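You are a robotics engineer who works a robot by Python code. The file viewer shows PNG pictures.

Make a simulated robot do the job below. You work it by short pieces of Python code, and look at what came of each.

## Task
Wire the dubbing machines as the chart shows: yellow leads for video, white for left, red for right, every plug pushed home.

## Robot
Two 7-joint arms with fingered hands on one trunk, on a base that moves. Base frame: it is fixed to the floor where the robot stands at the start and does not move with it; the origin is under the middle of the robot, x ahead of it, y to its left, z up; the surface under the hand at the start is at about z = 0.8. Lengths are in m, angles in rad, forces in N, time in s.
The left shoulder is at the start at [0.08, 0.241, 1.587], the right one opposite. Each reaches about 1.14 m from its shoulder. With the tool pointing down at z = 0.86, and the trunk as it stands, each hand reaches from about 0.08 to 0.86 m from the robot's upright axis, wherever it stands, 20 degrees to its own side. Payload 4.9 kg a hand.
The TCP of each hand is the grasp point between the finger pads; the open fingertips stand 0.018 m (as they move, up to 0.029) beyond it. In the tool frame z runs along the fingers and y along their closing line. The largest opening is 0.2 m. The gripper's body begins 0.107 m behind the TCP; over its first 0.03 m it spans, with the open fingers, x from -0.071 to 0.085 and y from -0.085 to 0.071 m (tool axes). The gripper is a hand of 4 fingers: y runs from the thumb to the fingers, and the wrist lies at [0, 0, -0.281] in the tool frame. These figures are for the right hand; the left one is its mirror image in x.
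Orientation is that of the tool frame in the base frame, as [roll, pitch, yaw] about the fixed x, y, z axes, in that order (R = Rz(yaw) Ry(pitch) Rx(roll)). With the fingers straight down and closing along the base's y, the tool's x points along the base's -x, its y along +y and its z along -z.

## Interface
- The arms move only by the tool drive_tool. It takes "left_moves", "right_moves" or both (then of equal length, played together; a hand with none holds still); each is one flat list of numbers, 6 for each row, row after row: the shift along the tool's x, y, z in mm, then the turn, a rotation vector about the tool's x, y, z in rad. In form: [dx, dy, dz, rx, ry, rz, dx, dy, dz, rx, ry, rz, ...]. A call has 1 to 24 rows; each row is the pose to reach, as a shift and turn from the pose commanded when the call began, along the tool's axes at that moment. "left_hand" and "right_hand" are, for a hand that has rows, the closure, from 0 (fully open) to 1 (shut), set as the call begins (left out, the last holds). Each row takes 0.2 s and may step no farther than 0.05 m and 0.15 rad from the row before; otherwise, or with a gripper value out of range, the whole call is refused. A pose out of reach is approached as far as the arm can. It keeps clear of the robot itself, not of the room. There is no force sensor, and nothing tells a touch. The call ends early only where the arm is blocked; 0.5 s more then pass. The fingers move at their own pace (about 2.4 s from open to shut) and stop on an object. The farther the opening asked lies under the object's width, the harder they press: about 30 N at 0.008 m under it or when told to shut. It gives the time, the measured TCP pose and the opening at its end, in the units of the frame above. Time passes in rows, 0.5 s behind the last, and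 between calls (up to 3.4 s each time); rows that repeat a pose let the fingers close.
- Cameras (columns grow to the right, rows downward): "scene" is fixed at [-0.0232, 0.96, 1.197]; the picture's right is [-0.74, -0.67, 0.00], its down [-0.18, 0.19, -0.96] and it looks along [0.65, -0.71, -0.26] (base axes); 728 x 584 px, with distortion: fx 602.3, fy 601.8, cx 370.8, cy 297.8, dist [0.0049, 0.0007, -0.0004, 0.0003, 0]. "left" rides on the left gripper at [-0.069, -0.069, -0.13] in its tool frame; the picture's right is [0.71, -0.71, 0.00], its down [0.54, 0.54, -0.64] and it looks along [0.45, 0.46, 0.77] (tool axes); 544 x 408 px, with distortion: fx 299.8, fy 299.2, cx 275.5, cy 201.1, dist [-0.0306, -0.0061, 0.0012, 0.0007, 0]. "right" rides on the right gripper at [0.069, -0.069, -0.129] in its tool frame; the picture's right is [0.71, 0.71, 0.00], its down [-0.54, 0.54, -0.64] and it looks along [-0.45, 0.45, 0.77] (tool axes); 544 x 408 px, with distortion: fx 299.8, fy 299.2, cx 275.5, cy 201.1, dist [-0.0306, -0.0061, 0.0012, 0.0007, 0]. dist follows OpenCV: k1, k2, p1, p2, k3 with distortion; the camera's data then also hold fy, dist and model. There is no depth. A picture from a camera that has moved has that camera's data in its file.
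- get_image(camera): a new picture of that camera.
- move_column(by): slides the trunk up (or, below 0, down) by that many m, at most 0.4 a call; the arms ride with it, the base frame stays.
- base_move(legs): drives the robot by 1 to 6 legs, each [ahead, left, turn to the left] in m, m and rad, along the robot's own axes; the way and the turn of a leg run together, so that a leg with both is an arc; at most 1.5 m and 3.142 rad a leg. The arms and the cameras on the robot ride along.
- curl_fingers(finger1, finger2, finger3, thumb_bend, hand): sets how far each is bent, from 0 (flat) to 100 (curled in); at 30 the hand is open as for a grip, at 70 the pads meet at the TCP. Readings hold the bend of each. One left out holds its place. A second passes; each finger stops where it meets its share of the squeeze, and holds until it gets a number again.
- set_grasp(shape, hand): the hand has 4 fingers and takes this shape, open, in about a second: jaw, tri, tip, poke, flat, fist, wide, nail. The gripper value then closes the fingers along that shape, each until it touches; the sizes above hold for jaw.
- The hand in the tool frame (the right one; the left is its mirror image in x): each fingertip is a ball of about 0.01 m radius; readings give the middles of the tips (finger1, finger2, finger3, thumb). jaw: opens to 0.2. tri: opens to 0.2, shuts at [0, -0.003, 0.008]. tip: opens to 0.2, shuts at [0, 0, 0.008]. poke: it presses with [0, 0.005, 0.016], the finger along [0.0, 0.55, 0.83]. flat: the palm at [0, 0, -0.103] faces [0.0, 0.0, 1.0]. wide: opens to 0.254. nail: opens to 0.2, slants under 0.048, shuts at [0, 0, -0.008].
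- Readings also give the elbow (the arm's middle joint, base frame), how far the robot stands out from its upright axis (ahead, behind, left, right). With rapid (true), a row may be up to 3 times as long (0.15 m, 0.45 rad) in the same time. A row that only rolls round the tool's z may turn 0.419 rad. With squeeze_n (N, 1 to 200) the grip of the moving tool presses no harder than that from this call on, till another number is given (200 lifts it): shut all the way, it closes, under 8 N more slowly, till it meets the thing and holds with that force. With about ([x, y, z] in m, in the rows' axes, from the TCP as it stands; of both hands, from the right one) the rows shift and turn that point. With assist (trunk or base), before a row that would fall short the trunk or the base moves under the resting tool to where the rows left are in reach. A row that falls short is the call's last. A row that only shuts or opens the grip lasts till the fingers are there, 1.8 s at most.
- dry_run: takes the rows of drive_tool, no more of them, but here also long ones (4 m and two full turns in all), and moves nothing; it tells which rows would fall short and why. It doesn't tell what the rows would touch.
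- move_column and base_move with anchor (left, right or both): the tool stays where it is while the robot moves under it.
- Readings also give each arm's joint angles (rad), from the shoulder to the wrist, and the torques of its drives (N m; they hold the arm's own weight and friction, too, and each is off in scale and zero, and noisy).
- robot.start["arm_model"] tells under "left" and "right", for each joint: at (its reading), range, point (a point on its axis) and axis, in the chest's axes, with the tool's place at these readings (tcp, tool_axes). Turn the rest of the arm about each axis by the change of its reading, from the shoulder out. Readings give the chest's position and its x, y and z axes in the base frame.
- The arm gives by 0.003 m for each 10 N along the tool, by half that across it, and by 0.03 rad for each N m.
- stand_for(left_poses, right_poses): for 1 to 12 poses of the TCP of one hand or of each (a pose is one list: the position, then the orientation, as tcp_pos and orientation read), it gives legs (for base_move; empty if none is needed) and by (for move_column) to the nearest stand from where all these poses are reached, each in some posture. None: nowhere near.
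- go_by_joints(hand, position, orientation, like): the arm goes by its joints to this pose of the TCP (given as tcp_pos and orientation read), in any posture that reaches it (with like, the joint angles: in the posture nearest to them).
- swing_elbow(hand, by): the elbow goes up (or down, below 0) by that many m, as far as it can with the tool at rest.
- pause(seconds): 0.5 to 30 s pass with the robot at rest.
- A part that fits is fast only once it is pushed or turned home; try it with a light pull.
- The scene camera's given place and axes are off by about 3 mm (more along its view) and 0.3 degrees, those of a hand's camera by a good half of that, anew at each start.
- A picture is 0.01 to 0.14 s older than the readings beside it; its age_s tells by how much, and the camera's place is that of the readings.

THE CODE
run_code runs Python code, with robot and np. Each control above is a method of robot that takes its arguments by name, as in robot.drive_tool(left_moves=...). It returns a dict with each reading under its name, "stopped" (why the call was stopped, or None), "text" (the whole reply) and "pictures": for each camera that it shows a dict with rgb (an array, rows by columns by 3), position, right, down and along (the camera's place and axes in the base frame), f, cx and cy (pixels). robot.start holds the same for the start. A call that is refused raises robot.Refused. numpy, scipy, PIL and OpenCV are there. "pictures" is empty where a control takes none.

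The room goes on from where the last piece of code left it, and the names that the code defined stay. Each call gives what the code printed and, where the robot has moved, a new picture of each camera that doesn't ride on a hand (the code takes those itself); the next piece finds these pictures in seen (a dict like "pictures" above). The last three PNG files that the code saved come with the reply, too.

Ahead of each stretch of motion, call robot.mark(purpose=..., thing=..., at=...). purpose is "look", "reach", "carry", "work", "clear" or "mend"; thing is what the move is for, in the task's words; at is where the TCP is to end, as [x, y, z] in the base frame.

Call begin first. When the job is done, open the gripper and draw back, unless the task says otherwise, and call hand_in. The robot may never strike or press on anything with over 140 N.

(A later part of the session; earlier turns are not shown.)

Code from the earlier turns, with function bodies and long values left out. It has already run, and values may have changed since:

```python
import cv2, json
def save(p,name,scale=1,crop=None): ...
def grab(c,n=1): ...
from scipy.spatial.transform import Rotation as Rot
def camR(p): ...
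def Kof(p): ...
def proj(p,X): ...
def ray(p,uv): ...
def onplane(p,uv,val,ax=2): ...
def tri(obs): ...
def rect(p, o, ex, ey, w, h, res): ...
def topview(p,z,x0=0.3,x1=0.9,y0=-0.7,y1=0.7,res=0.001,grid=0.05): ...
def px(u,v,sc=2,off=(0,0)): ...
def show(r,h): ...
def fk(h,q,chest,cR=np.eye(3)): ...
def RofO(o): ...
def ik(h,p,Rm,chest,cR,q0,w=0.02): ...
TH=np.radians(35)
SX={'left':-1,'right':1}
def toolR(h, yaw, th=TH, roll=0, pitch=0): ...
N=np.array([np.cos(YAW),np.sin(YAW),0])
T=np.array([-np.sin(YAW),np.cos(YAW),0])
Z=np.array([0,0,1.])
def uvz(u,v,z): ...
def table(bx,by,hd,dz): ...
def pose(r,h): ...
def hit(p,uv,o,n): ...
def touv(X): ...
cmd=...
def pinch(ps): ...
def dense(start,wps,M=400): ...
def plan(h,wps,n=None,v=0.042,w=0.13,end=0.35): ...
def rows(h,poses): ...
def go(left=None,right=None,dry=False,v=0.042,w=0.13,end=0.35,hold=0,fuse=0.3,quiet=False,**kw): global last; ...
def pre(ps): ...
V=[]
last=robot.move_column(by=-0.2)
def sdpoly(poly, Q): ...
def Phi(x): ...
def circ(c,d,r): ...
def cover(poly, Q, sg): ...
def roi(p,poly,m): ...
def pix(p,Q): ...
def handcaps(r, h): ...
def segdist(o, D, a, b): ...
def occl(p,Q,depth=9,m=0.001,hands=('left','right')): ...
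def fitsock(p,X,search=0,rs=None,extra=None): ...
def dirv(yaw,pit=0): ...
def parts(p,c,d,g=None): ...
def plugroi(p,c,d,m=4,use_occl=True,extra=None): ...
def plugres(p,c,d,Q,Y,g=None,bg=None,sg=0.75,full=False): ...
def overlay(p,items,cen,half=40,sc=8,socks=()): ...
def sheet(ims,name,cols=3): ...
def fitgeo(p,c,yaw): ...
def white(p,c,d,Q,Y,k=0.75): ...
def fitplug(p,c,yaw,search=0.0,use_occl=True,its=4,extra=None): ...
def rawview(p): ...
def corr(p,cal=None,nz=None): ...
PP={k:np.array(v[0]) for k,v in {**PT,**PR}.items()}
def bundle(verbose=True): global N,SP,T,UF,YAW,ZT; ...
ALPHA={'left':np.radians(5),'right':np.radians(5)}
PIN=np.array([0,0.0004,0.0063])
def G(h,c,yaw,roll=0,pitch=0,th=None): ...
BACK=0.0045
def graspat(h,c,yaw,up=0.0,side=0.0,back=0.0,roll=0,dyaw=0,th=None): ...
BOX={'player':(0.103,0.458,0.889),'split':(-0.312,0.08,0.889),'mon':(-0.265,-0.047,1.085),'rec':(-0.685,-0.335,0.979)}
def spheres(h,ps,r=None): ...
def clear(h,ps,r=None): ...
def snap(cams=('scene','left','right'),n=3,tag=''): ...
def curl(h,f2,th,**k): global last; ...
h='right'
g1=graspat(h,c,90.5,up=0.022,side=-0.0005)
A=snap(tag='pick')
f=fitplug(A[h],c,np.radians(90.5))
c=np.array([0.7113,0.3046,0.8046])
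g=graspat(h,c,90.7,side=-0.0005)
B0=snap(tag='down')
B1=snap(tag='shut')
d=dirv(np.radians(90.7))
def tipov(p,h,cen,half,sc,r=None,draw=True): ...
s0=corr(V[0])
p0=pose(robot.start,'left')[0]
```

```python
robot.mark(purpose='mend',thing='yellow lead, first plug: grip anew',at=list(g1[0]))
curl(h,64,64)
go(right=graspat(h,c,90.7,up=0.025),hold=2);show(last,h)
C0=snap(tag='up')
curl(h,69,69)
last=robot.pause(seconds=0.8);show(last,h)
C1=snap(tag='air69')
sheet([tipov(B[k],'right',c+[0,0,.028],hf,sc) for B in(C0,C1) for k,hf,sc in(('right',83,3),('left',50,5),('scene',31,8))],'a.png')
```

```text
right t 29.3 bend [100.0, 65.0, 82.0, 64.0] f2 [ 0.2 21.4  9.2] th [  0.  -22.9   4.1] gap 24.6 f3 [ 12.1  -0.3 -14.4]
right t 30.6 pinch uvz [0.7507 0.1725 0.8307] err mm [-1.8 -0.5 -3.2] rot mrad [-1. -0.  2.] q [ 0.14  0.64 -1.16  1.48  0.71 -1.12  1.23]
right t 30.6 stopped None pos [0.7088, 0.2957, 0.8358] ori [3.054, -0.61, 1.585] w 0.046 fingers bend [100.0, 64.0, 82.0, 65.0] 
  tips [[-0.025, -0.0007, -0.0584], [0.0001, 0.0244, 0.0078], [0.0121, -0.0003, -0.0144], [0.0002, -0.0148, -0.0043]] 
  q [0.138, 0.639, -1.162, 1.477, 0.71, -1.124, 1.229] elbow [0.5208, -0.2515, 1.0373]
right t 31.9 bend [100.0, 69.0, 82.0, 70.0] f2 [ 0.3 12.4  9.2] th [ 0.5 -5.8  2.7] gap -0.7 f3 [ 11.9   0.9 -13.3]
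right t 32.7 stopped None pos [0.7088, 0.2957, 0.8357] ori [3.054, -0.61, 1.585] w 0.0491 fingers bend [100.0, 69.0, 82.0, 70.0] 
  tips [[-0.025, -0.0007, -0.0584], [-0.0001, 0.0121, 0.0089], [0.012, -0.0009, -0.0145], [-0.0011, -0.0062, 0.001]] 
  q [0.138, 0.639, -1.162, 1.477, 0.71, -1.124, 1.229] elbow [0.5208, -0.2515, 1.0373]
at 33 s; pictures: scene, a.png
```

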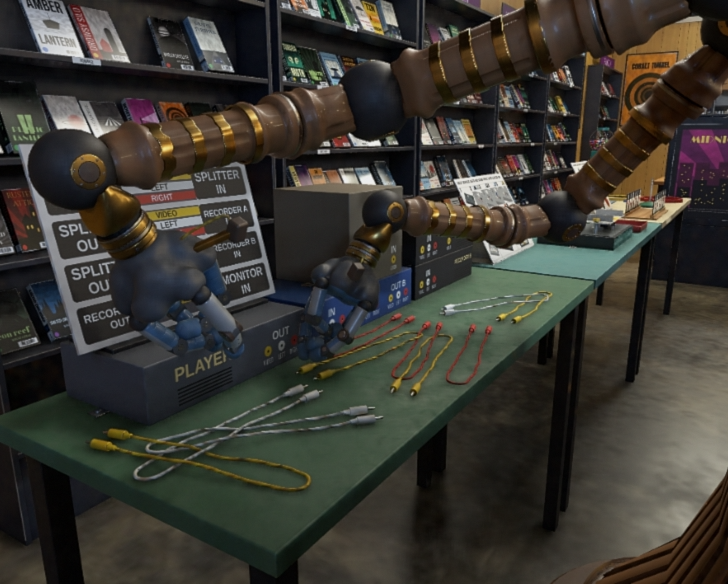

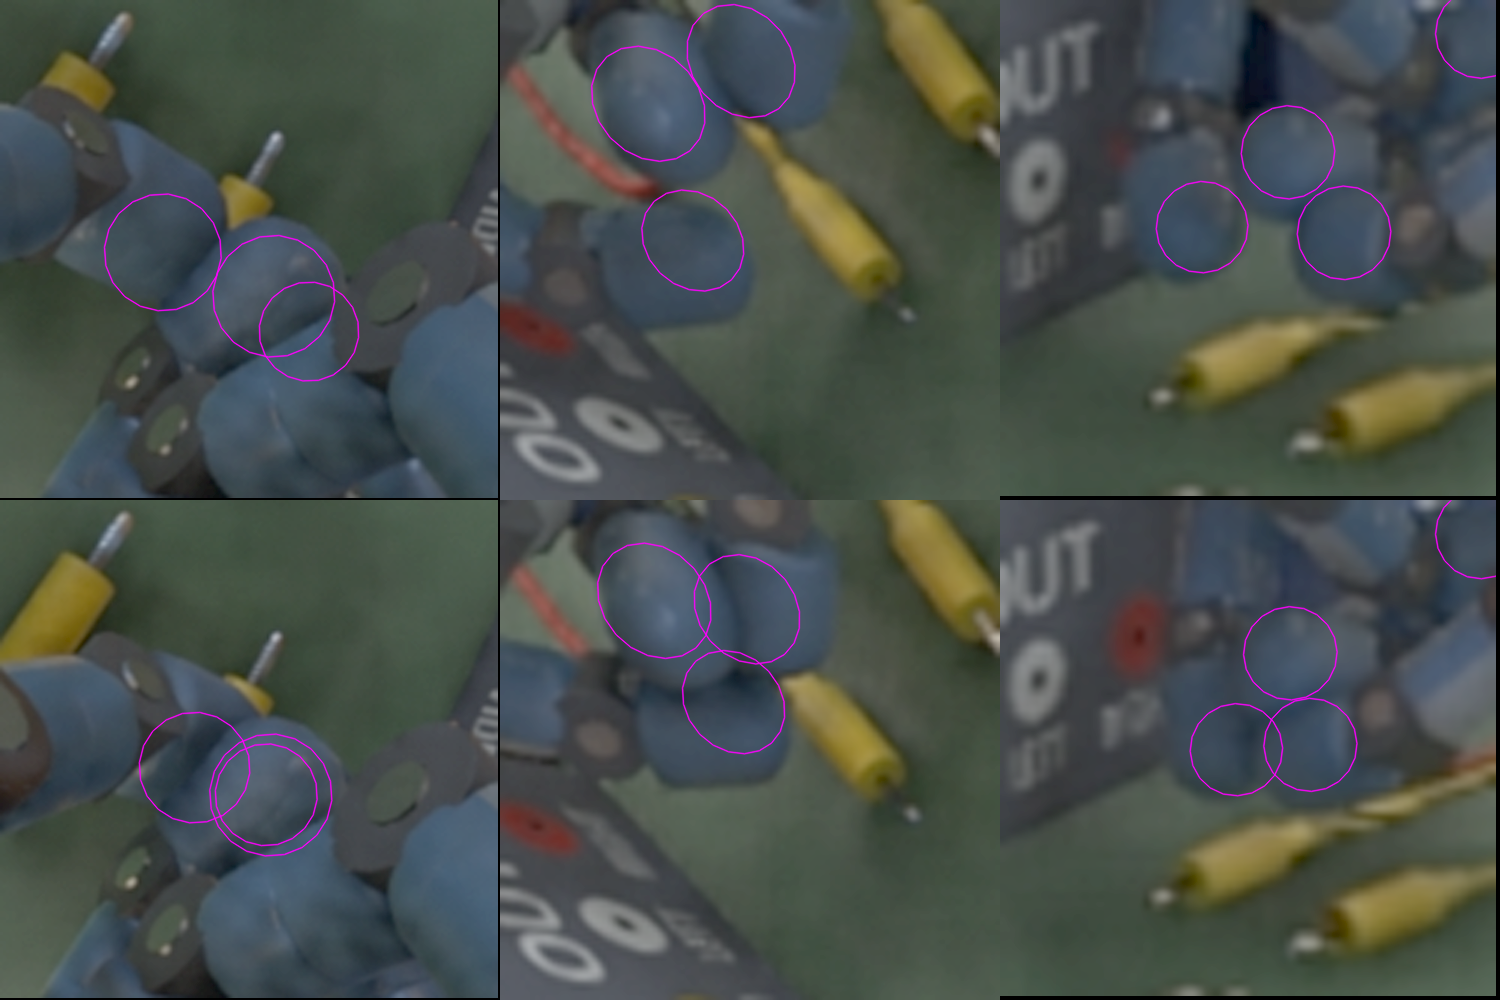

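```python
curl(h,64,64,finger3=79)
last=robot.pause(seconds=1.5);show(last,h)
C2=snap(tag='air79')
sheet([tipov(B[k],'right',c+[0,0,.028],hf,sc) for B in(C2,) for k,hf,sc in(('right',125,2),('left',83,3),('scene',41,6))],'a.png')
```

```text
right t 34.0 bend [100.0, 64.0, 79.0, 68.0] f2 [ 0.1 25.3  8.1] th [  0.6 -20.7   1.6] gap 26.5 f3 [ 8.4  0.6 -7.8]
right t 35.5 stopped None pos [0.7088, 0.2957, 0.8357] ori [3.054, -0.61, 1.585] w 0.0466 fingers bend [100.0, 64.0, 79.0, 65.0] 
  tips [[-0.0253, 0.0003, -0.0586], [0.0001, 0.0253, 0.0081], [0.0079, 0.0006, -0.0077], [-0.0001, -0.0159, -0.0034]] 
  q [0.138, 0.639, -1.162, 1.477, 0.71, -1.122, 1.229] elbow [0.5208, -0.2515, 1.0373]
at 36 s; pictures: scene, a.png
```

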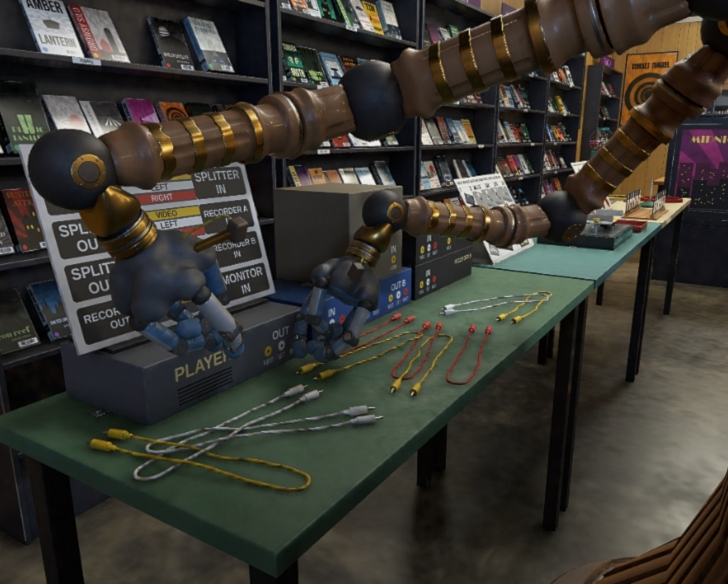

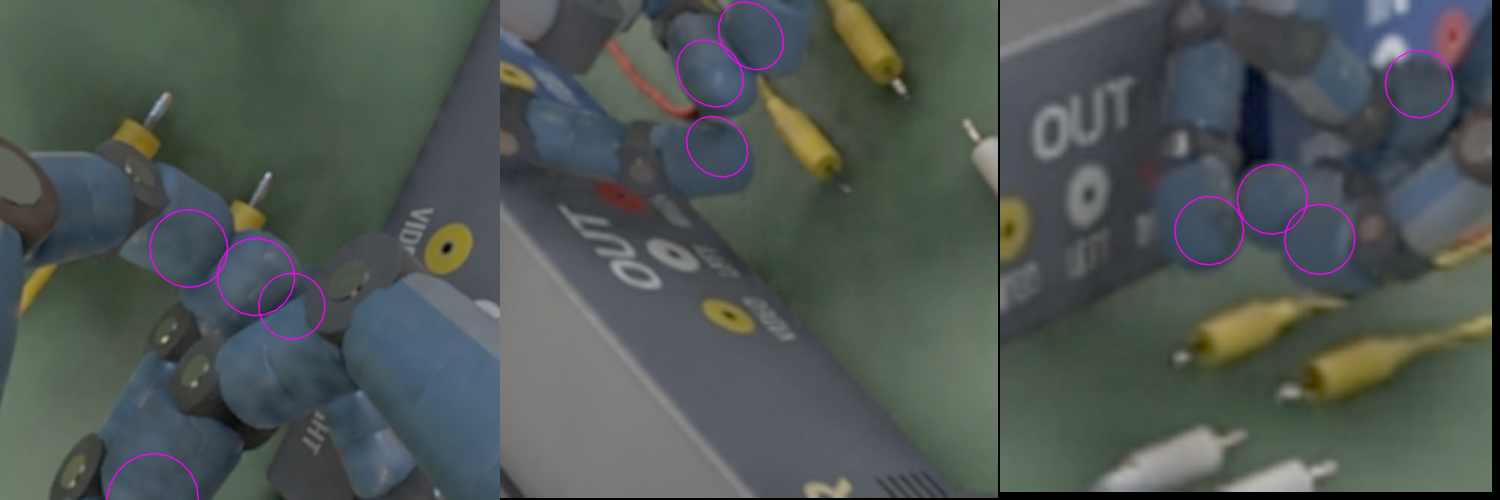

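```python
show(last,'left')
last=robot.curl_fingers(thumb_bend=58,finger3=83,hand=h)
def tips(h): 
    print('t %.1f'%last['clock'],last[h+'_bend'],np.round(np.array(last[h+'_fingertips'])*1e3,1).tolist())
tips(h)
for i in range(3): last=robot.pause(seconds=0.5);tips(h)
C3=snap(('right','left'),tag='air58')
sheet([tipov(C3[k],'right',c+[0,0,.028],hf,sc) for k,hf,sc in(('right',200,2),('left',100,4))],'a.png')
```

```text
left t 35.5 stopped None pos [0.6235, 0.5384, 0.9367] ori [3.138, 0.614, 1.57] w 0.0552 fingers bend [100.0, 65.0, 82.0, 66.0] 
  tips [[0.0246, -0.0001, -0.0574], [-0.0005, 0.0217, 0.0076], [-0.0119, 0.0005, -0.0139], [-0.0002, -0.0189, 0.0044]] 
  q [0.002, 1.271, 1.67, 1.319, -1.276, -2.016, -1.543] elbow [0.5631, 0.291, 1.2489]
t 36.8 [100.0, 64.0, 82.0, 57.0] [[-24.3, -0.4, -58.0], [0.1, 25.3, 8.1], [13.0, 0.5, -15.9], [0.0, -29.4, -5.2]]
t 37.3 [100.0, 64.0, 82.0, 57.0] [[-24.3, -0.4, -58.0], [0.1, 25.3, 8.1], [13.0, 0.5, -15.9], [-0.3, -31.9, -2.9]]
t 37.8 [100.0, 64.0, 82.0, 57.0] [[-24.3, -0.4, -58.0], [0.1, 25.3, 8.1], [13.0, 0.5, -15.9], [0.2, -35.1, 3.4]]
t 38.3 [100.0, 64.0, 82.0, 57.0] [[-24.3, -0.4, -58.0], [0.1, 25.3, 8.1], [13.0, 0.5, -15.9], [-0.2, -37.0, 5.5]]
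at 38 s; pictures: scene, a.png
```

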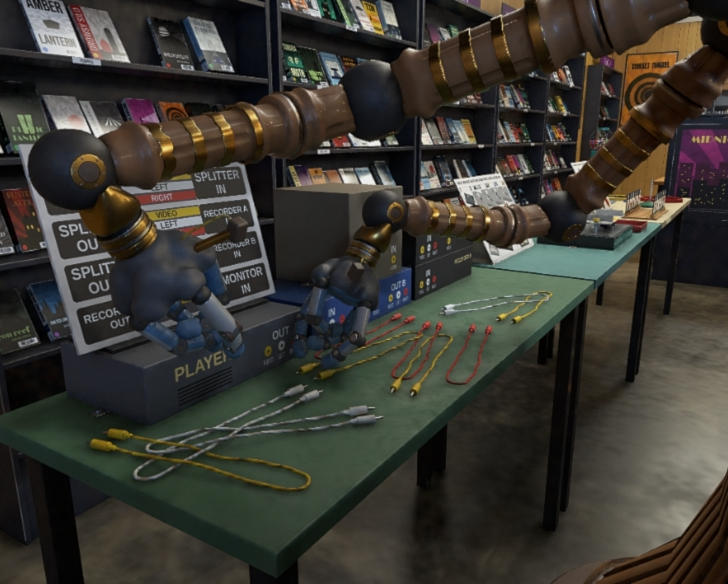

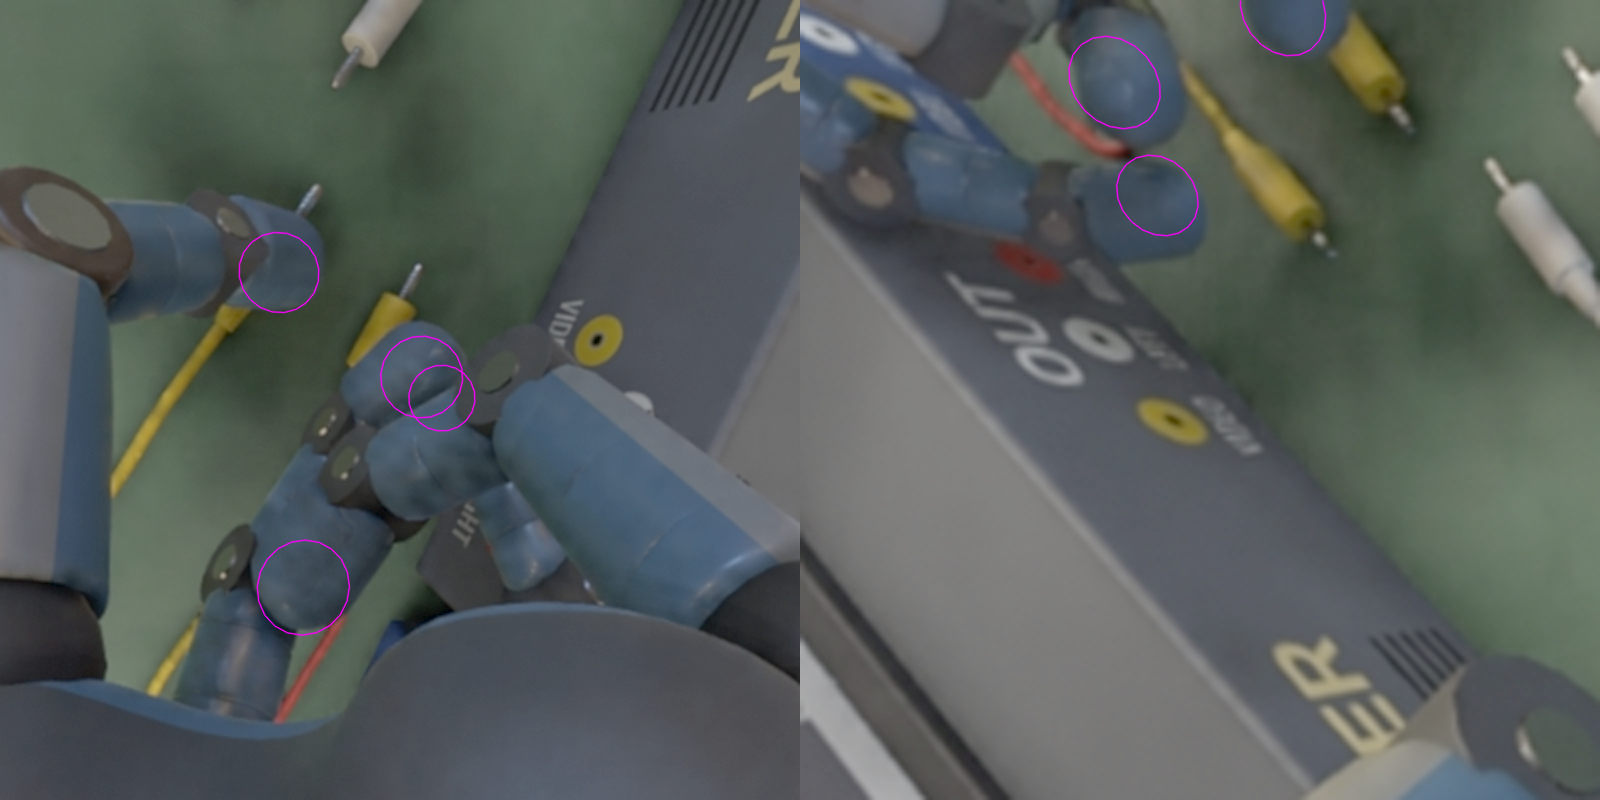

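```python
def lab(im,t): im=im.copy();cv2.putText(im,t,(4,16),0,0.5,(255,255,0),1);return im
ims=[lab(cv2.resize(p['rgb'][90:210,260:420],None,fx=2,fy=2),'%.1f %s'%(p['read']['clock'],np.round(np.array(p['read']['left_fingertips'][3][1:])*1e3))) for p in V if p['cam']=='left'][1:]
sheet(ims,'a.png',5)
ims=[lab(cv2.resize(p['rgb'][90:210,140:300],None,fx=2,fy=2),'%.1f %s %d'%(p['read']['clock'],np.round(np.array(p['read']['right_fingertips'][3][1:])*1e3),p['read']['right_bend'][3])) for p in V if p['cam']=='right'][1:]
sheet(ims,'b.png',5)
```

```text
at 38 s; pictures: a.png, b.png
```

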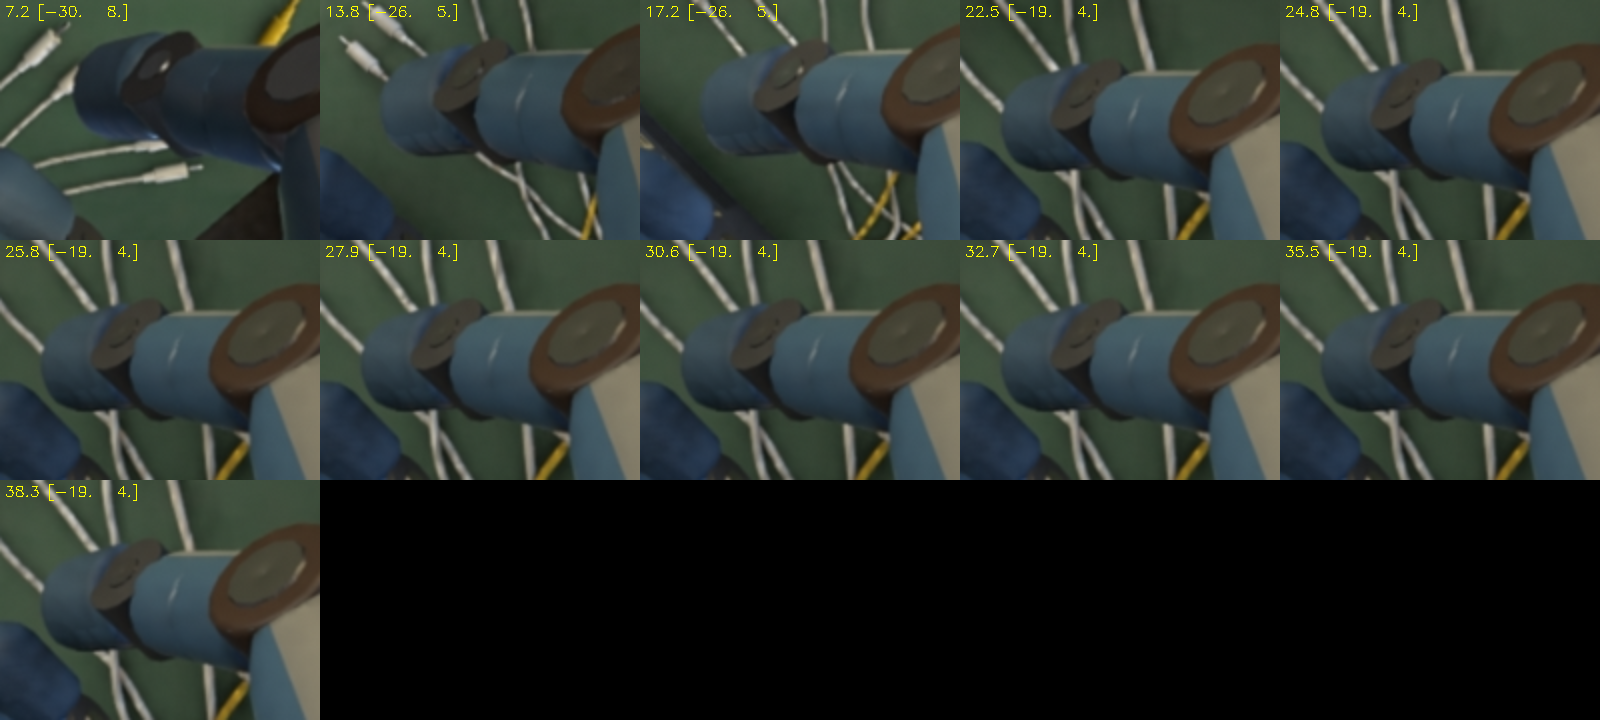

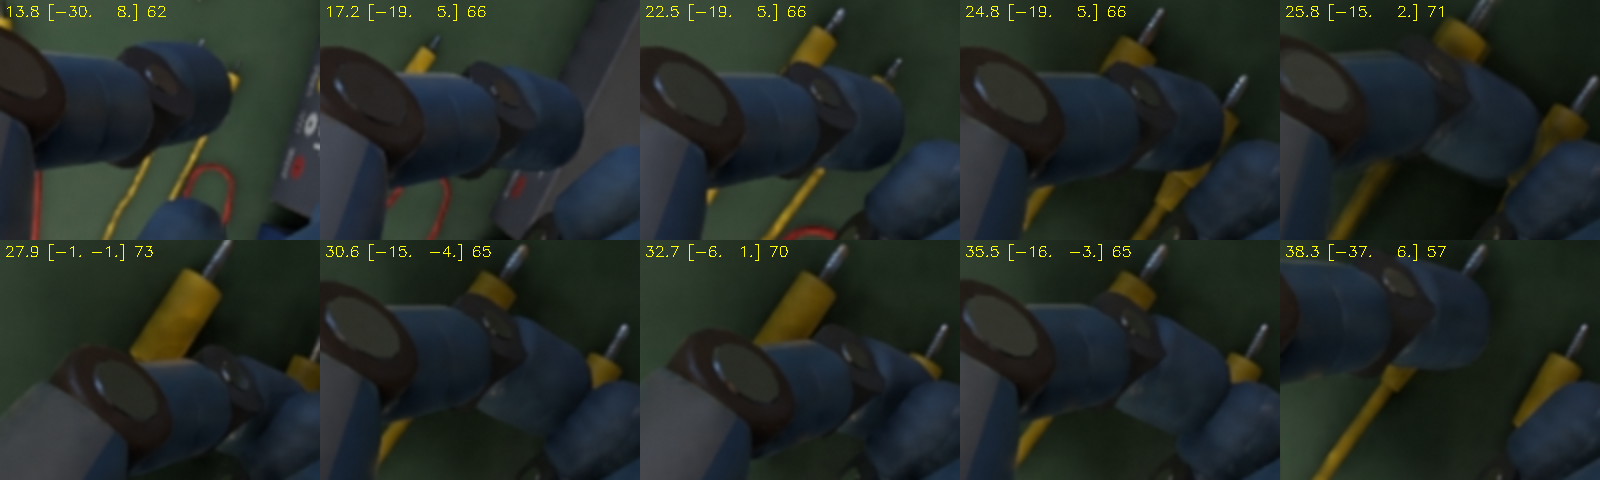

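```python
last=robot.curl_fingers(finger3=79,hand=h);tips(h)
for i in range(2): last=robot.pause(seconds=0.8);tips(h)
```

```text
t 39.2 [100.0, 64.0, 79.0, 57.0] [[-26.3, 0.3, -58.2], [0.1, 25.3, 8.1], [8.2, -0.6, -8.6], [-0.2, -37.0, 5.5]]
t 40.0 [100.0, 64.0, 79.0, 57.0] [[-26.3, 0.3, -58.2], [0.1, 25.3, 8.1], [8.2, -0.6, -8.6], [-0.2, -37.0, 5.5]]
t 40.8 [100.0, 64.0, 79.0, 57.0] [[-26.3, 0.3, -58.2], [0.1, 25.3, 8.1], [8.2, -0.6, -8.6], [-0.2, -37.0, 5.5]]
at 41 s; pictures: scene
```

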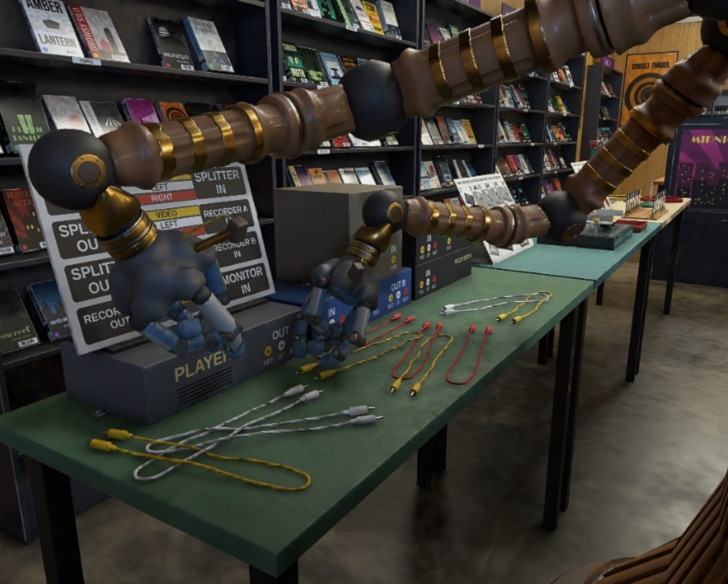

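```python
A=snap(tag='look')
for k in('Y2a','Y2b'):
    for cam in('scene','left','right'):
        f=fitplug(A[cam],PP[k]+([0.007,0,0] if k=='Y2a' else [0,0,0]),np.radians(92),0.004 if cam!='right' else 0)
        print(k,cam,f and (f[0],np.degrees(f[1]).round(1),round(f[2],2),round(f[3],2)))
```

```text
Y2a scene (array([0.7184, 0.3062, 0.8046]), np.float64(92.9), np.float64(0.95), 1.0)
Y2a left (array([0.7182, 0.3079, 0.8046]), np.float64(95.7), np.float64(0.93), 1.0)
Y2a right (array([0.7202, 0.3075, 0.8046]), np.float64(99.3), np.float64(0.75), 0.47)
Y2b scene (array([0.6733, 0.3035, 0.8046]), np.float64(86.0), np.float64(0.94), 0.95)
Y2b left (array([0.6734, 0.3126, 0.8046]), np.float64(91.3), np.float64(0.79), 0.93)
Y2b right (array([0.6768, 0.3059, 0.8046]), np.float64(84.8), np.float64(0.92), 0.27)
at 41 s; pictures: none, as the robot has not moved
```

```python
def graspat(h,c,yaw,up=0.0,side=0.0,back=0.0,roll=0,dyaw=0,th=None):
    d=dirv(np.radians(yaw));s=np.cross(Z,d)
    p=np.array([c[0],c[1],ZT+0.012+up])-(BACK+back)*d+side*s
    return G(h,p,yaw+dyaw,roll,th=th)
cmd[h]=(pose(last,h)[0],cmd[h][1])
c=np.array([0.6735,0.3035,ZT+.006]);yw=87;g=graspat(h,c,yw)
robot.mark(purpose='reach',thing='yellow lead for Player OUT to Splitter IN, first plug',at=list(g[0]))
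curl(h,65,64,finger3=82)
go(right=[graspat(h,c,yw,up=0.016),g],squeeze_n=8,hold=1,fuse=0,v=0.02);tips(h)
B0=snap(tag='down')
d=dirv(np.radians(yw))
def tipz(h,r=None):
    r=r or last;p,Rm=pose(r,h);X=p+np.array(r[h+'_fingertips'])@Rm.T;print('tip heights mm f2 %.1f th %.1f'%((X[1,2]-ZT)*1e3,(X[3,2]-ZT)*1e3))
tipz(h)
sheet([overlay(B[k],[(c,d)],c+[0,0,dz],hf,sc) for B in(B0,) for k,hf,sc,dz in(('right',62,4,0),('left',50,5,0),('scene',31,8,.01))],'a.png')
```

```text
right t 41.7 bend [100.0, 65.0, 81.0, 65.0] f2 [ 0.  22.4  7.2] th [ -0.5 -20.2   5.3] gap 22.6 f3 [ 12.7  -0.1 -13.2]
right t 43.3 pinch uvz [0.7159 0.1798 0.8126] err mm [1.2 1.3 2. ] rot mrad [-3. -0.  3.] q [ 0.14  0.55 -1.18  1.54  0.58 -1.13  1.33]
t 43.3 [100.0, 65.0, 81.0, 70.0] [[-25.6, 0.7, -59.2], [0.8, 22.0, 6.9], [12.7, -0.1, -13.2], [0.6, -23.0, 4.6]]
tip heights mm f2 15.5 th 14.0
at 43 s; pictures: scene, a.png
```

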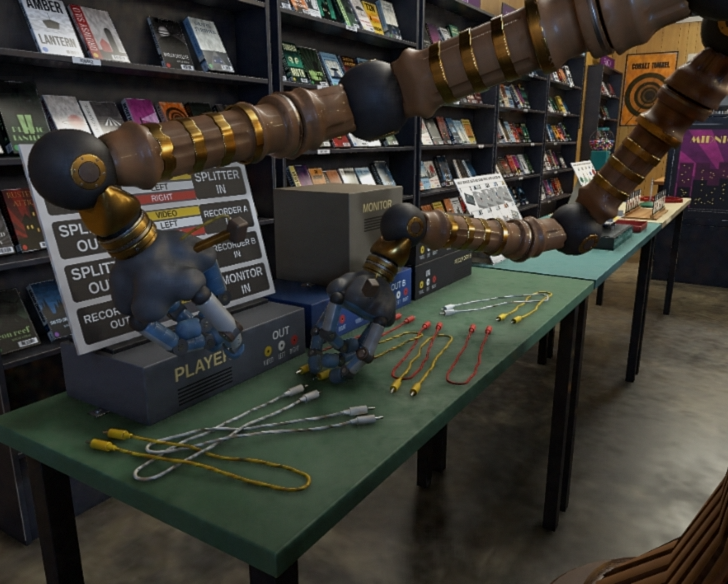

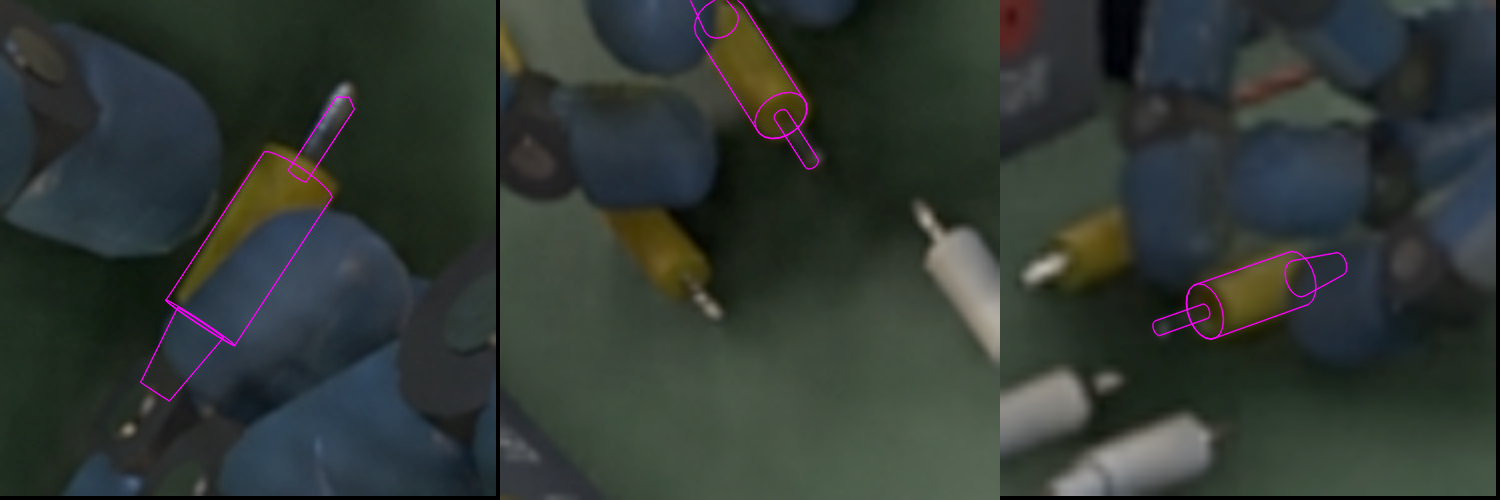

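```python
go(right=graspat(h,c,yw,up=0.002),fuse=0);tips(h);tipz(h)
curl(h,70,70);tips(h);tipz(h)
last=robot.pause(seconds=0.5);tips(h);tipz(h)
B1=snap(tag='shut')
sheet([overlay(B[k],[(c,d)],c+[0,0,dz],hf,sc) for B in(B1,) for k,hf,sc,dz in(('right',62,4,0),('left',50,5,0),('scene',31,8,.01))],'a.png')
```

```text
right t 43.8 pinch uvz [0.7173 0.1803 0.8142] err mm [2.6 1.8 1.6] rot mrad [-2. -0.  0.] q [ 0.14  0.56 -1.18  1.54  0.58 -1.13  1.33]
t 43.8 [100.0, 65.0, 81.0, 70.0] [[-25.6, 0.7, -59.2], [-0.1, 21.7, 7.8], [12.7, -0.1, -13.2], [0.6, -23.0, 4.6]]
tip heights mm f2 15.8 th 15.6
right t 45.1 bend [100.0, 67.0, 81.0, 71.0] f2 [ 0.3 16.7  7.4] th [ 0.3 -7.   0.8] gap 4.6 f3 [ 11.8   2.  -12.9]
t 45.1 [100.0, 67.0, 81.0, 71.0] [[-25.6, 0.7, -59.2], [0.3, 16.7, 7.4], [11.8, 2.0, -12.9], [0.3, -7.0, 0.8]]
tip heights mm f2 15.8 th 19.5
t 45.6 [100.0, 66.0, 81.0, 72.0] [[-25.6, 0.7, -59.2], [-0.4, 17.2, 10.2], [11.8, 2.0, -12.9], [0.0, -3.7, 2.0]]
tip heights mm f2 13.8 th 19.3
at 46 s; pictures: scene, a.png
```

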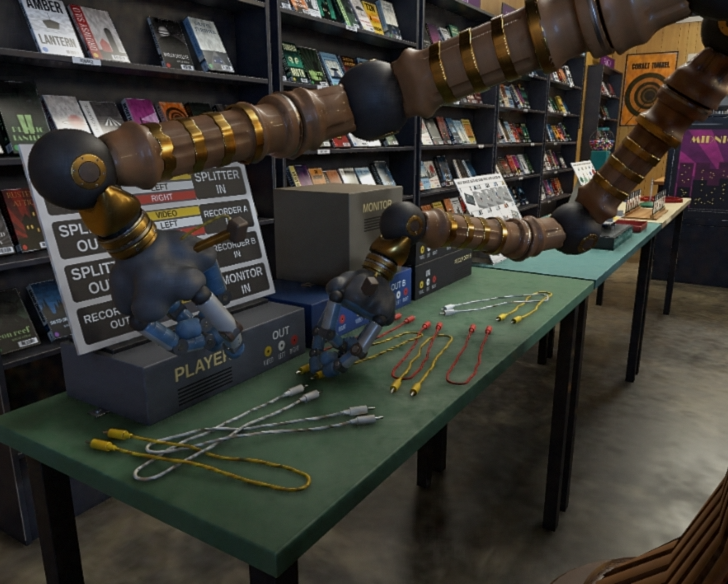

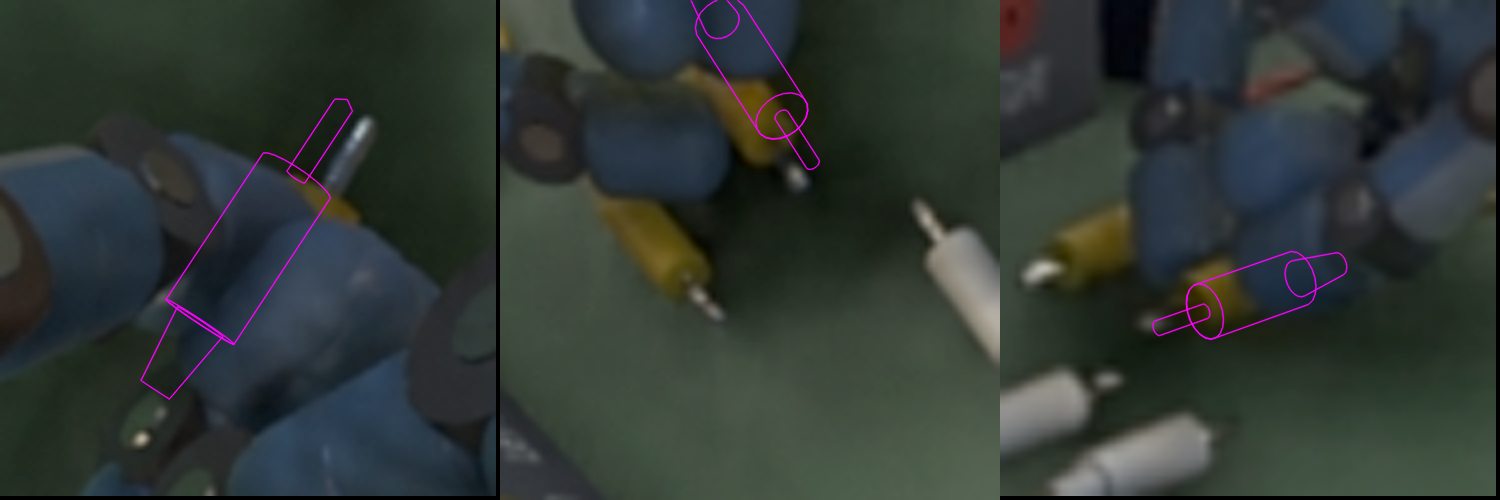

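```python
cmd[h]=(cmd[h][0]+uvz(.0013,.0008,.0015),cmd[h][1])
robot.mark(purpose='mend',thing='yellow lead, first plug: grip anew',at=list(g[0]))
curl(h,65,62)
A=snap(tag='look')
for cam in('scene','left','right'):
    f=fitplug(A[cam],c+[0.005,0,0],np.radians(88),0)
    print(cam,f and (f[0],np.degrees(f[1]).round(1),round(f[2],2),round(f[3],2)))
sheet([overlay(A[k],[(c+[0.005,0,0],d)],c+[0,0,dz],hf,sc) for k,hf,sc,dz in(('right',62,4,0),('left',50,5,0),('scene',31,8,.01))],'a.png')
```

```text
right t 46.9 bend [100.0, 65.0, 81.0, 70.0] f2 [-0.5 21.   9.1] th [ -0.6 -20.    6.1] gap 21.1 f3 [ 12.1  -0.3 -12.7]
scene (array([0.679 , 0.3025, 0.8046]), np.float64(90.4), np.float64(0.91), 0.57)
left (array([0.6781, 0.309 , 0.8046]), np.float64(89.4), np.float64(0.88), 0.89)
right (array([0.6804, 0.3039, 0.8046]), np.float64(93.0), np.float64(0.79), 0.34)
at 47 s; pictures: scene, a.png
```

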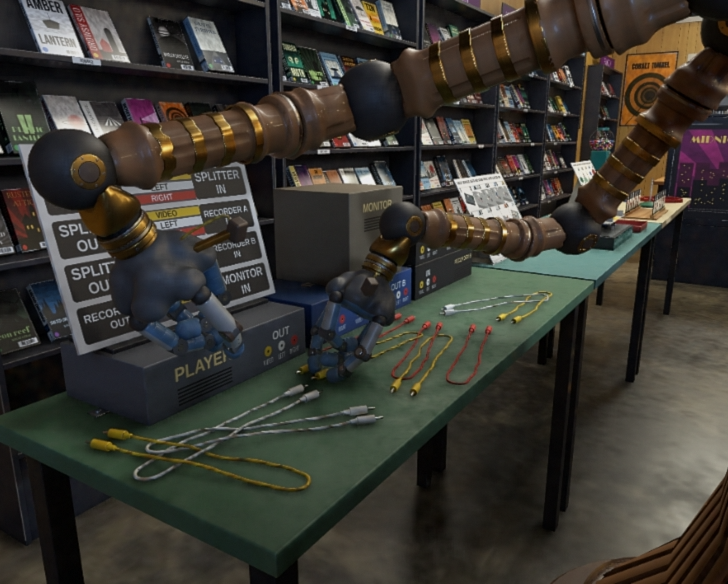

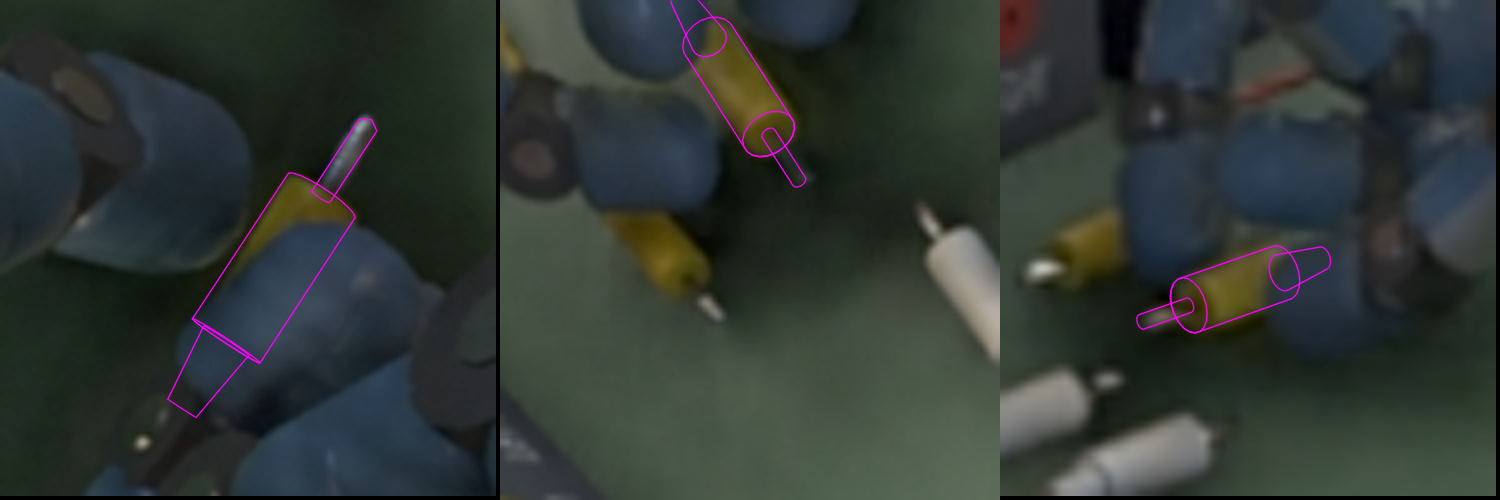

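```python
c=np.array([0.6792,0.3033,ZT+.006]);yw=90
go(right=graspat(h,c,yw,up=0.014),fuse=0.3);tips(h)
curl(h,64,63,finger1=99,finger3=80)
for i in range(2): last=robot.pause(seconds=0.8);tips(h)
```

```text
right t 47.6 pinch uvz [0.7199 0.1772 0.8242] err mm [-0.6 -0.1 -0.4] rot mrad [-4.  1.  2.] q [ 0.14  0.58 -1.17  1.54  0.64 -1.15  1.27]
t 47.6 [100.0, 65.0, 81.0, 70.0] [[-25.6, 0.7, -59.2], [-0.2, 22.3, 7.7], [12.1, -0.3, -12.7], [-0.5, -28.3, 8.4]]
right t 48.9 bend [99.0, 64.0, 79.0, 64.0] f2 [-0.2 24.3  8.6] th [  0.1 -22.7   5.4] gap 27.1 f3 [ 8.2  0.  -8.6]
t 49.7 [99.0, 64.0, 80.0, 70.0] [[-25.8, 0.4, -55.9], [-0.2, 24.3, 8.6], [8.6, 0.0, -10.7], [0.5, -24.3, 3.3]]
t 50.5 [99.0, 64.0, 80.0, 69.0] [[-25.8, 0.4, -55.9], [-0.2, 24.3, 8.6], [8.6, 0.0, -10.7], [-0.2, -24.6, 3.5]]
at 50 s; pictures: scene
```

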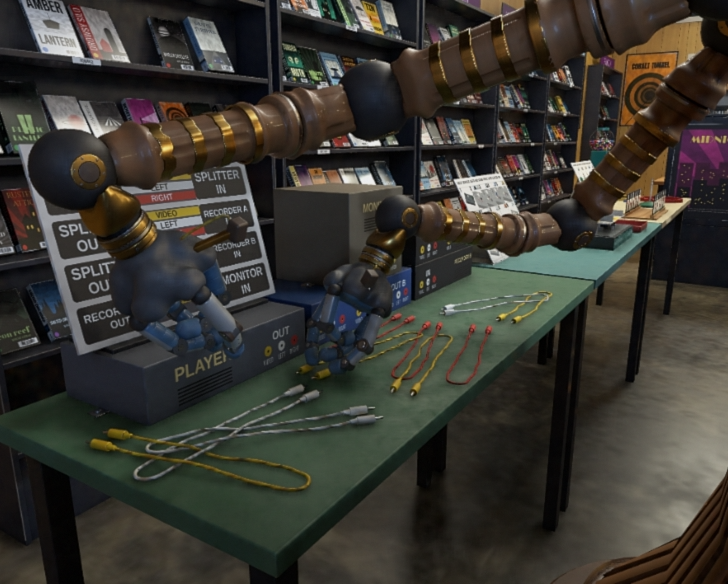

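```python
ims=[]
for cam,x0 in(('right',130),('left',260)):
    ps=[robot.get_image(camera=cam)['pictures'][cam] for i in range(10)]
    print(cam,[p['age_s'] for p in ps])
    a=np.array([p['rgb'] for p in ps]).astype(float)
    ims+=[cv2.resize(a.mean(0).astype(np.uint8),None,fx=1.3,fy=1.3),cv2.resize(np.clip(a.std(0)*20,0,255).astype(np.uint8),None,fx=1.3,fy=1.3)]
sheet(ims,'a.png',2)
print(last['text'])
```

```text
right [0.034, 0.034, 0.034, 0.034, 0.034, 0.034, 0.034, 0.034, 0.034, 0.034]
left [0.02, 0.02, 0.02, 0.02, 0.02, 0.02, 0.02, 0.02, 0.02, 0.02]
clock: 50.5
left_tcp_pos: [0.6235, 0.5384, 0.9367]
left_orientation: [3.138, 0.614, 1.57]
left_width: 0.0552
left_shape: fingers
left_bend: [100.0, 65.0, 82.0, 66.0]
left_fingertips: [[0.0246, -0.0001, -0.0574], [-0.0005, 0.0217, 0.0076], [-0.0119, 0.0005, -0.0139], [-0.0002, -0.0189, 0.0044]]
left_joint angles: [0.002, 1.271, 1.67, 1.319, -1.276, -2.016, -1.543]
left_joint torques: [-0.57, 33.96, -13.3, 1.75, 0.15, -1.13, 0.12]
left_elbow: [0.5631, 0.291, 1.2489]
right_tcp_pos: [0.6776, 0.2949, 0.8293]
right_orientation: [3.055, -0.607, 1.57]
right_width: 0.0532
right_shape: fingers
right_bend: [99.0, 64.0, 80.0, 69.0]
right_fingertips: [[-0.0258, 0.0004, -0.0559], [-0.0002, 0.0243, 0.0086], [0.0086, 0.0, -0.0107], [-0.0002, -0.0246, 0.0035]]
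right_joint angles: [0.145, 0.581, -1.173, 1.538, 0.641, -1.15, 1.272]
right_joint torques: [-0.67, 25.61, 8.1, 11.2, 0.2, 1.28, 0.06]
right_elbow: [0.4994, -0.2513, 1.0213]
trunk travel left (down, up): [-0.404, 0.436]
robot x, y, heading: [0.1231, -0.0813, 0.194]
stands out: [0.692, 0.3, 0.733, 0.327]
chest position: [0.127, -0.0761, 1.3863]
chest axes: [[0.9824, 0.1866, -0.0048], [-0.1866, 0.9824, -0.0018], [0.0044, 0.0026, 1.0]]
at 50 s; pictures: a.png
```

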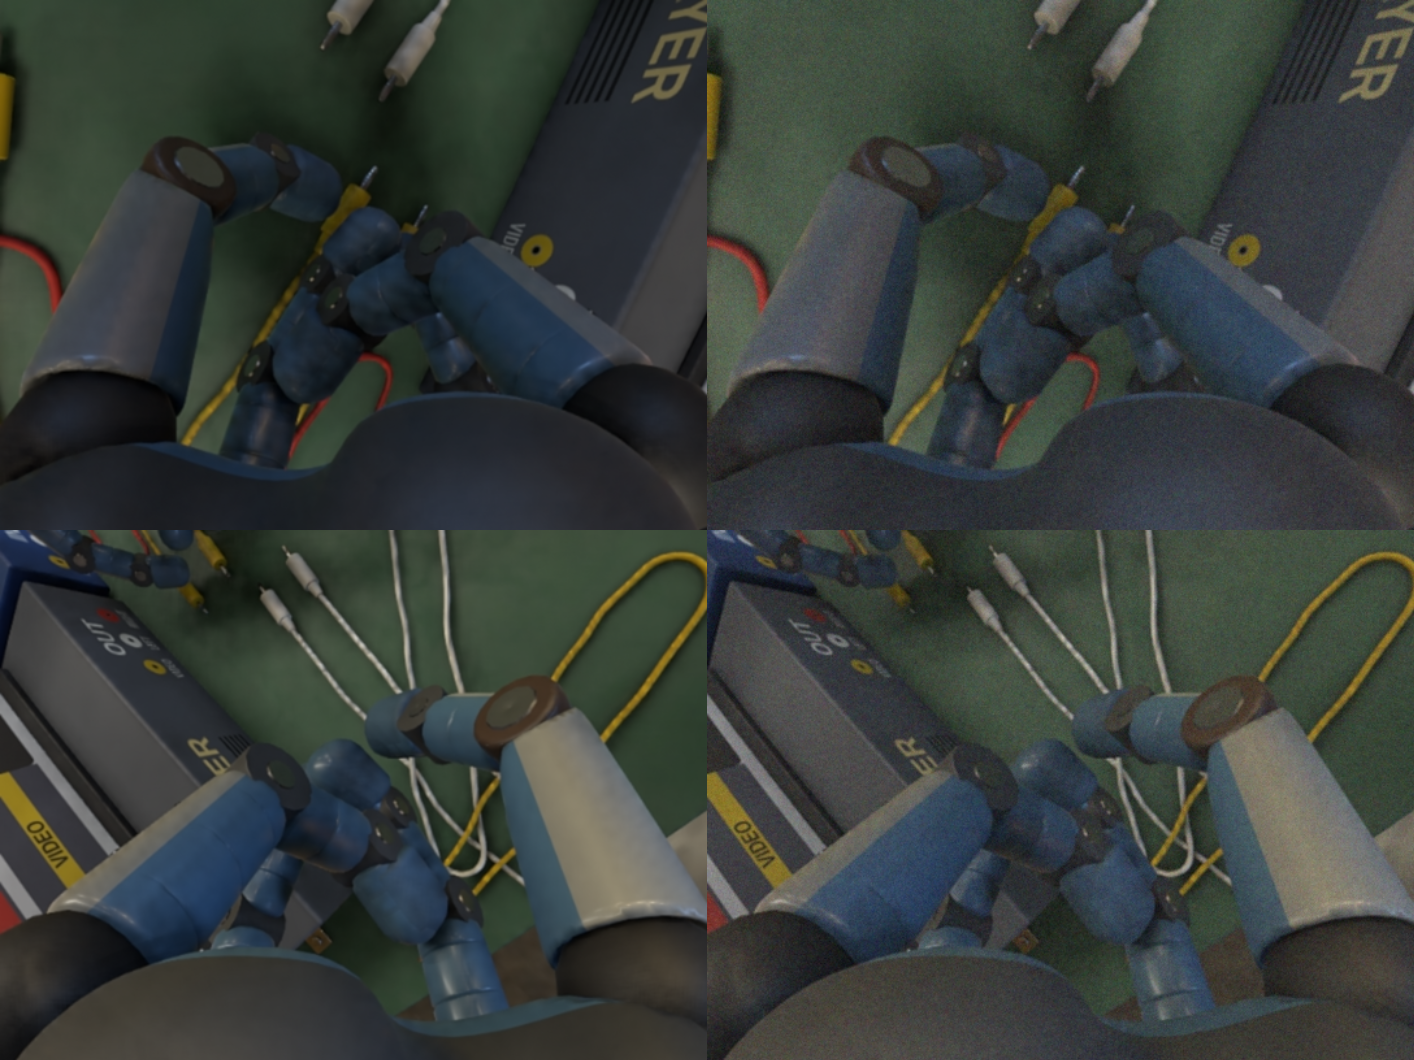

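```python
ALPHA['right']=np.radians(8)
go(right=graspat(h,c,yw,up=0.012),fuse=0.3,squeeze_n=200);tips(h)
for i in range(2): last=robot.pause(seconds=1.0);tips(h)
A=snap(('right',),tag='look');save(A['right'],'a.png',3,(100,60,400,280))
```

```text
right t 51.2 pinch uvz [0.7217 0.1768 0.824 ] err mm [ 1.2 -0.5  1.4] rot mrad [ 0.  2. -1.] q [ 0.16  0.56 -1.2   1.57  0.56 -1.13  1.32]
t 51.2 [99.0, 64.0, 80.0, 64.0] [[-25.8, 0.4, -55.9], [-0.2, 24.3, 8.6], [8.6, 0.0, -10.7], [0.2, -17.1, -4.1]]
t 52.2 [99.0, 64.0, 80.0, 64.0] [[-25.8, 0.4, -55.9], [-0.2, 24.3, 8.6], [8.6, 0.0, -10.7], [0.3, -17.6, -2.3]]
t 53.2 [99.0, 64.0, 80.0, 64.0] [[-25.8, 0.4, -55.9], [-0.2, 24.3, 8.6], [8.6, 0.0, -10.7], [0.7, -16.9, -4.7]]
at 53 s; pictures: scene, a.png
```

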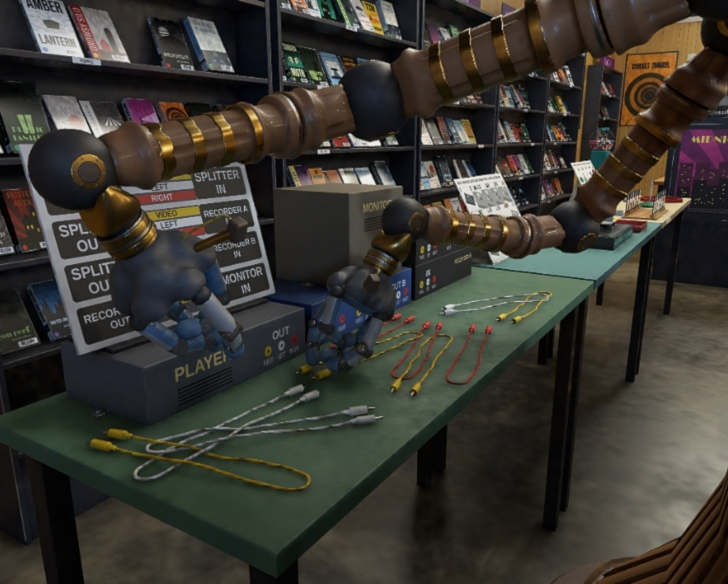

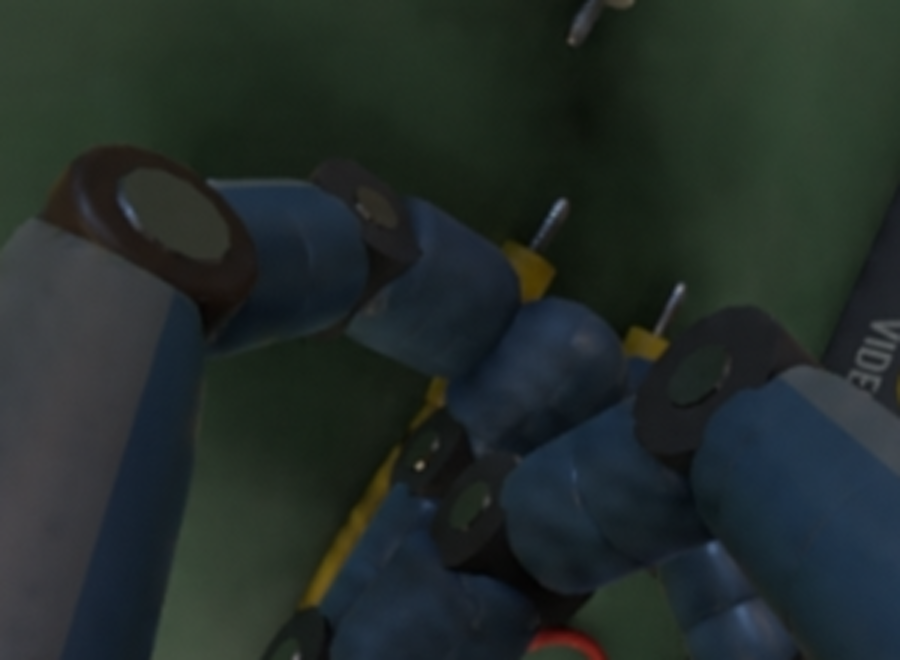

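```python
robot.mark(purpose='mend',thing='right hand: reshape the pinch',at=list(graspat(h,c,yw,up=0.045)[0]))
go(right=graspat(h,c,yw,up=0.045),quiet=True)
go(right=graspat(h,c,yw,up=0.045),hold=8,right_hand=0.78);tips(h)
last=robot.curl_fingers(finger1=100,hand=h);tips(h)
last=robot.pause(seconds=1.0);tips(h)
last=robot.curl_fingers(finger3=79,hand=h);tips(h)
last=robot.pause(seconds=1.0);tips(h)
A=snap(('right',),tag='look');save(A['right'],'a.png',3,(100,60,400,280))
```

```text
right t 58.2 pinch uvz [0.7205 0.1778 0.8564] err mm [-0.   0.5  0.8] rot mrad [ 0.  2. -1.] q [ 0.16  0.59 -1.18  1.62  0.57 -1.2   1.34]
t 58.2 [61.0, 61.0, 61.0, 61.0] [[30.5, 0.0, 8.1], [0.5, 32.0, 8.0], [-31.2, 0.2, 8.2], [0.0, -32.2, 7.7]]
t 59.5 [84.0, 61.0, 61.0, 61.0] [[-10.9, 0.0, -21.1], [0.5, 32.0, 8.0], [-31.2, 0.2, 8.2], [0.0, -32.2, 7.7]]
t 60.5 [99.0, 61.0, 61.0, 61.0] [[-26.4, -0.1, -54.1], [0.5, 32.0, 8.0], [-31.2, 0.2, 8.2], [0.0, -32.2, 7.7]]
t 61.8 [100.0, 61.0, 78.0, 61.0] [[-26.1, 0.2, -56.1], [0.5, 32.0, 8.0], [6.0, 0.3, -7.4], [0.0, -32.2, 7.7]]
t 62.8 [100.0, 61.0, 79.0, 62.0] [[-24.7, -0.3, -58.3], [0.5, 32.0, 8.0], [7.3, 0.9, -7.6], [0.0, -32.2, 7.7]]
at 63 s; pictures: scene, a.png
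```

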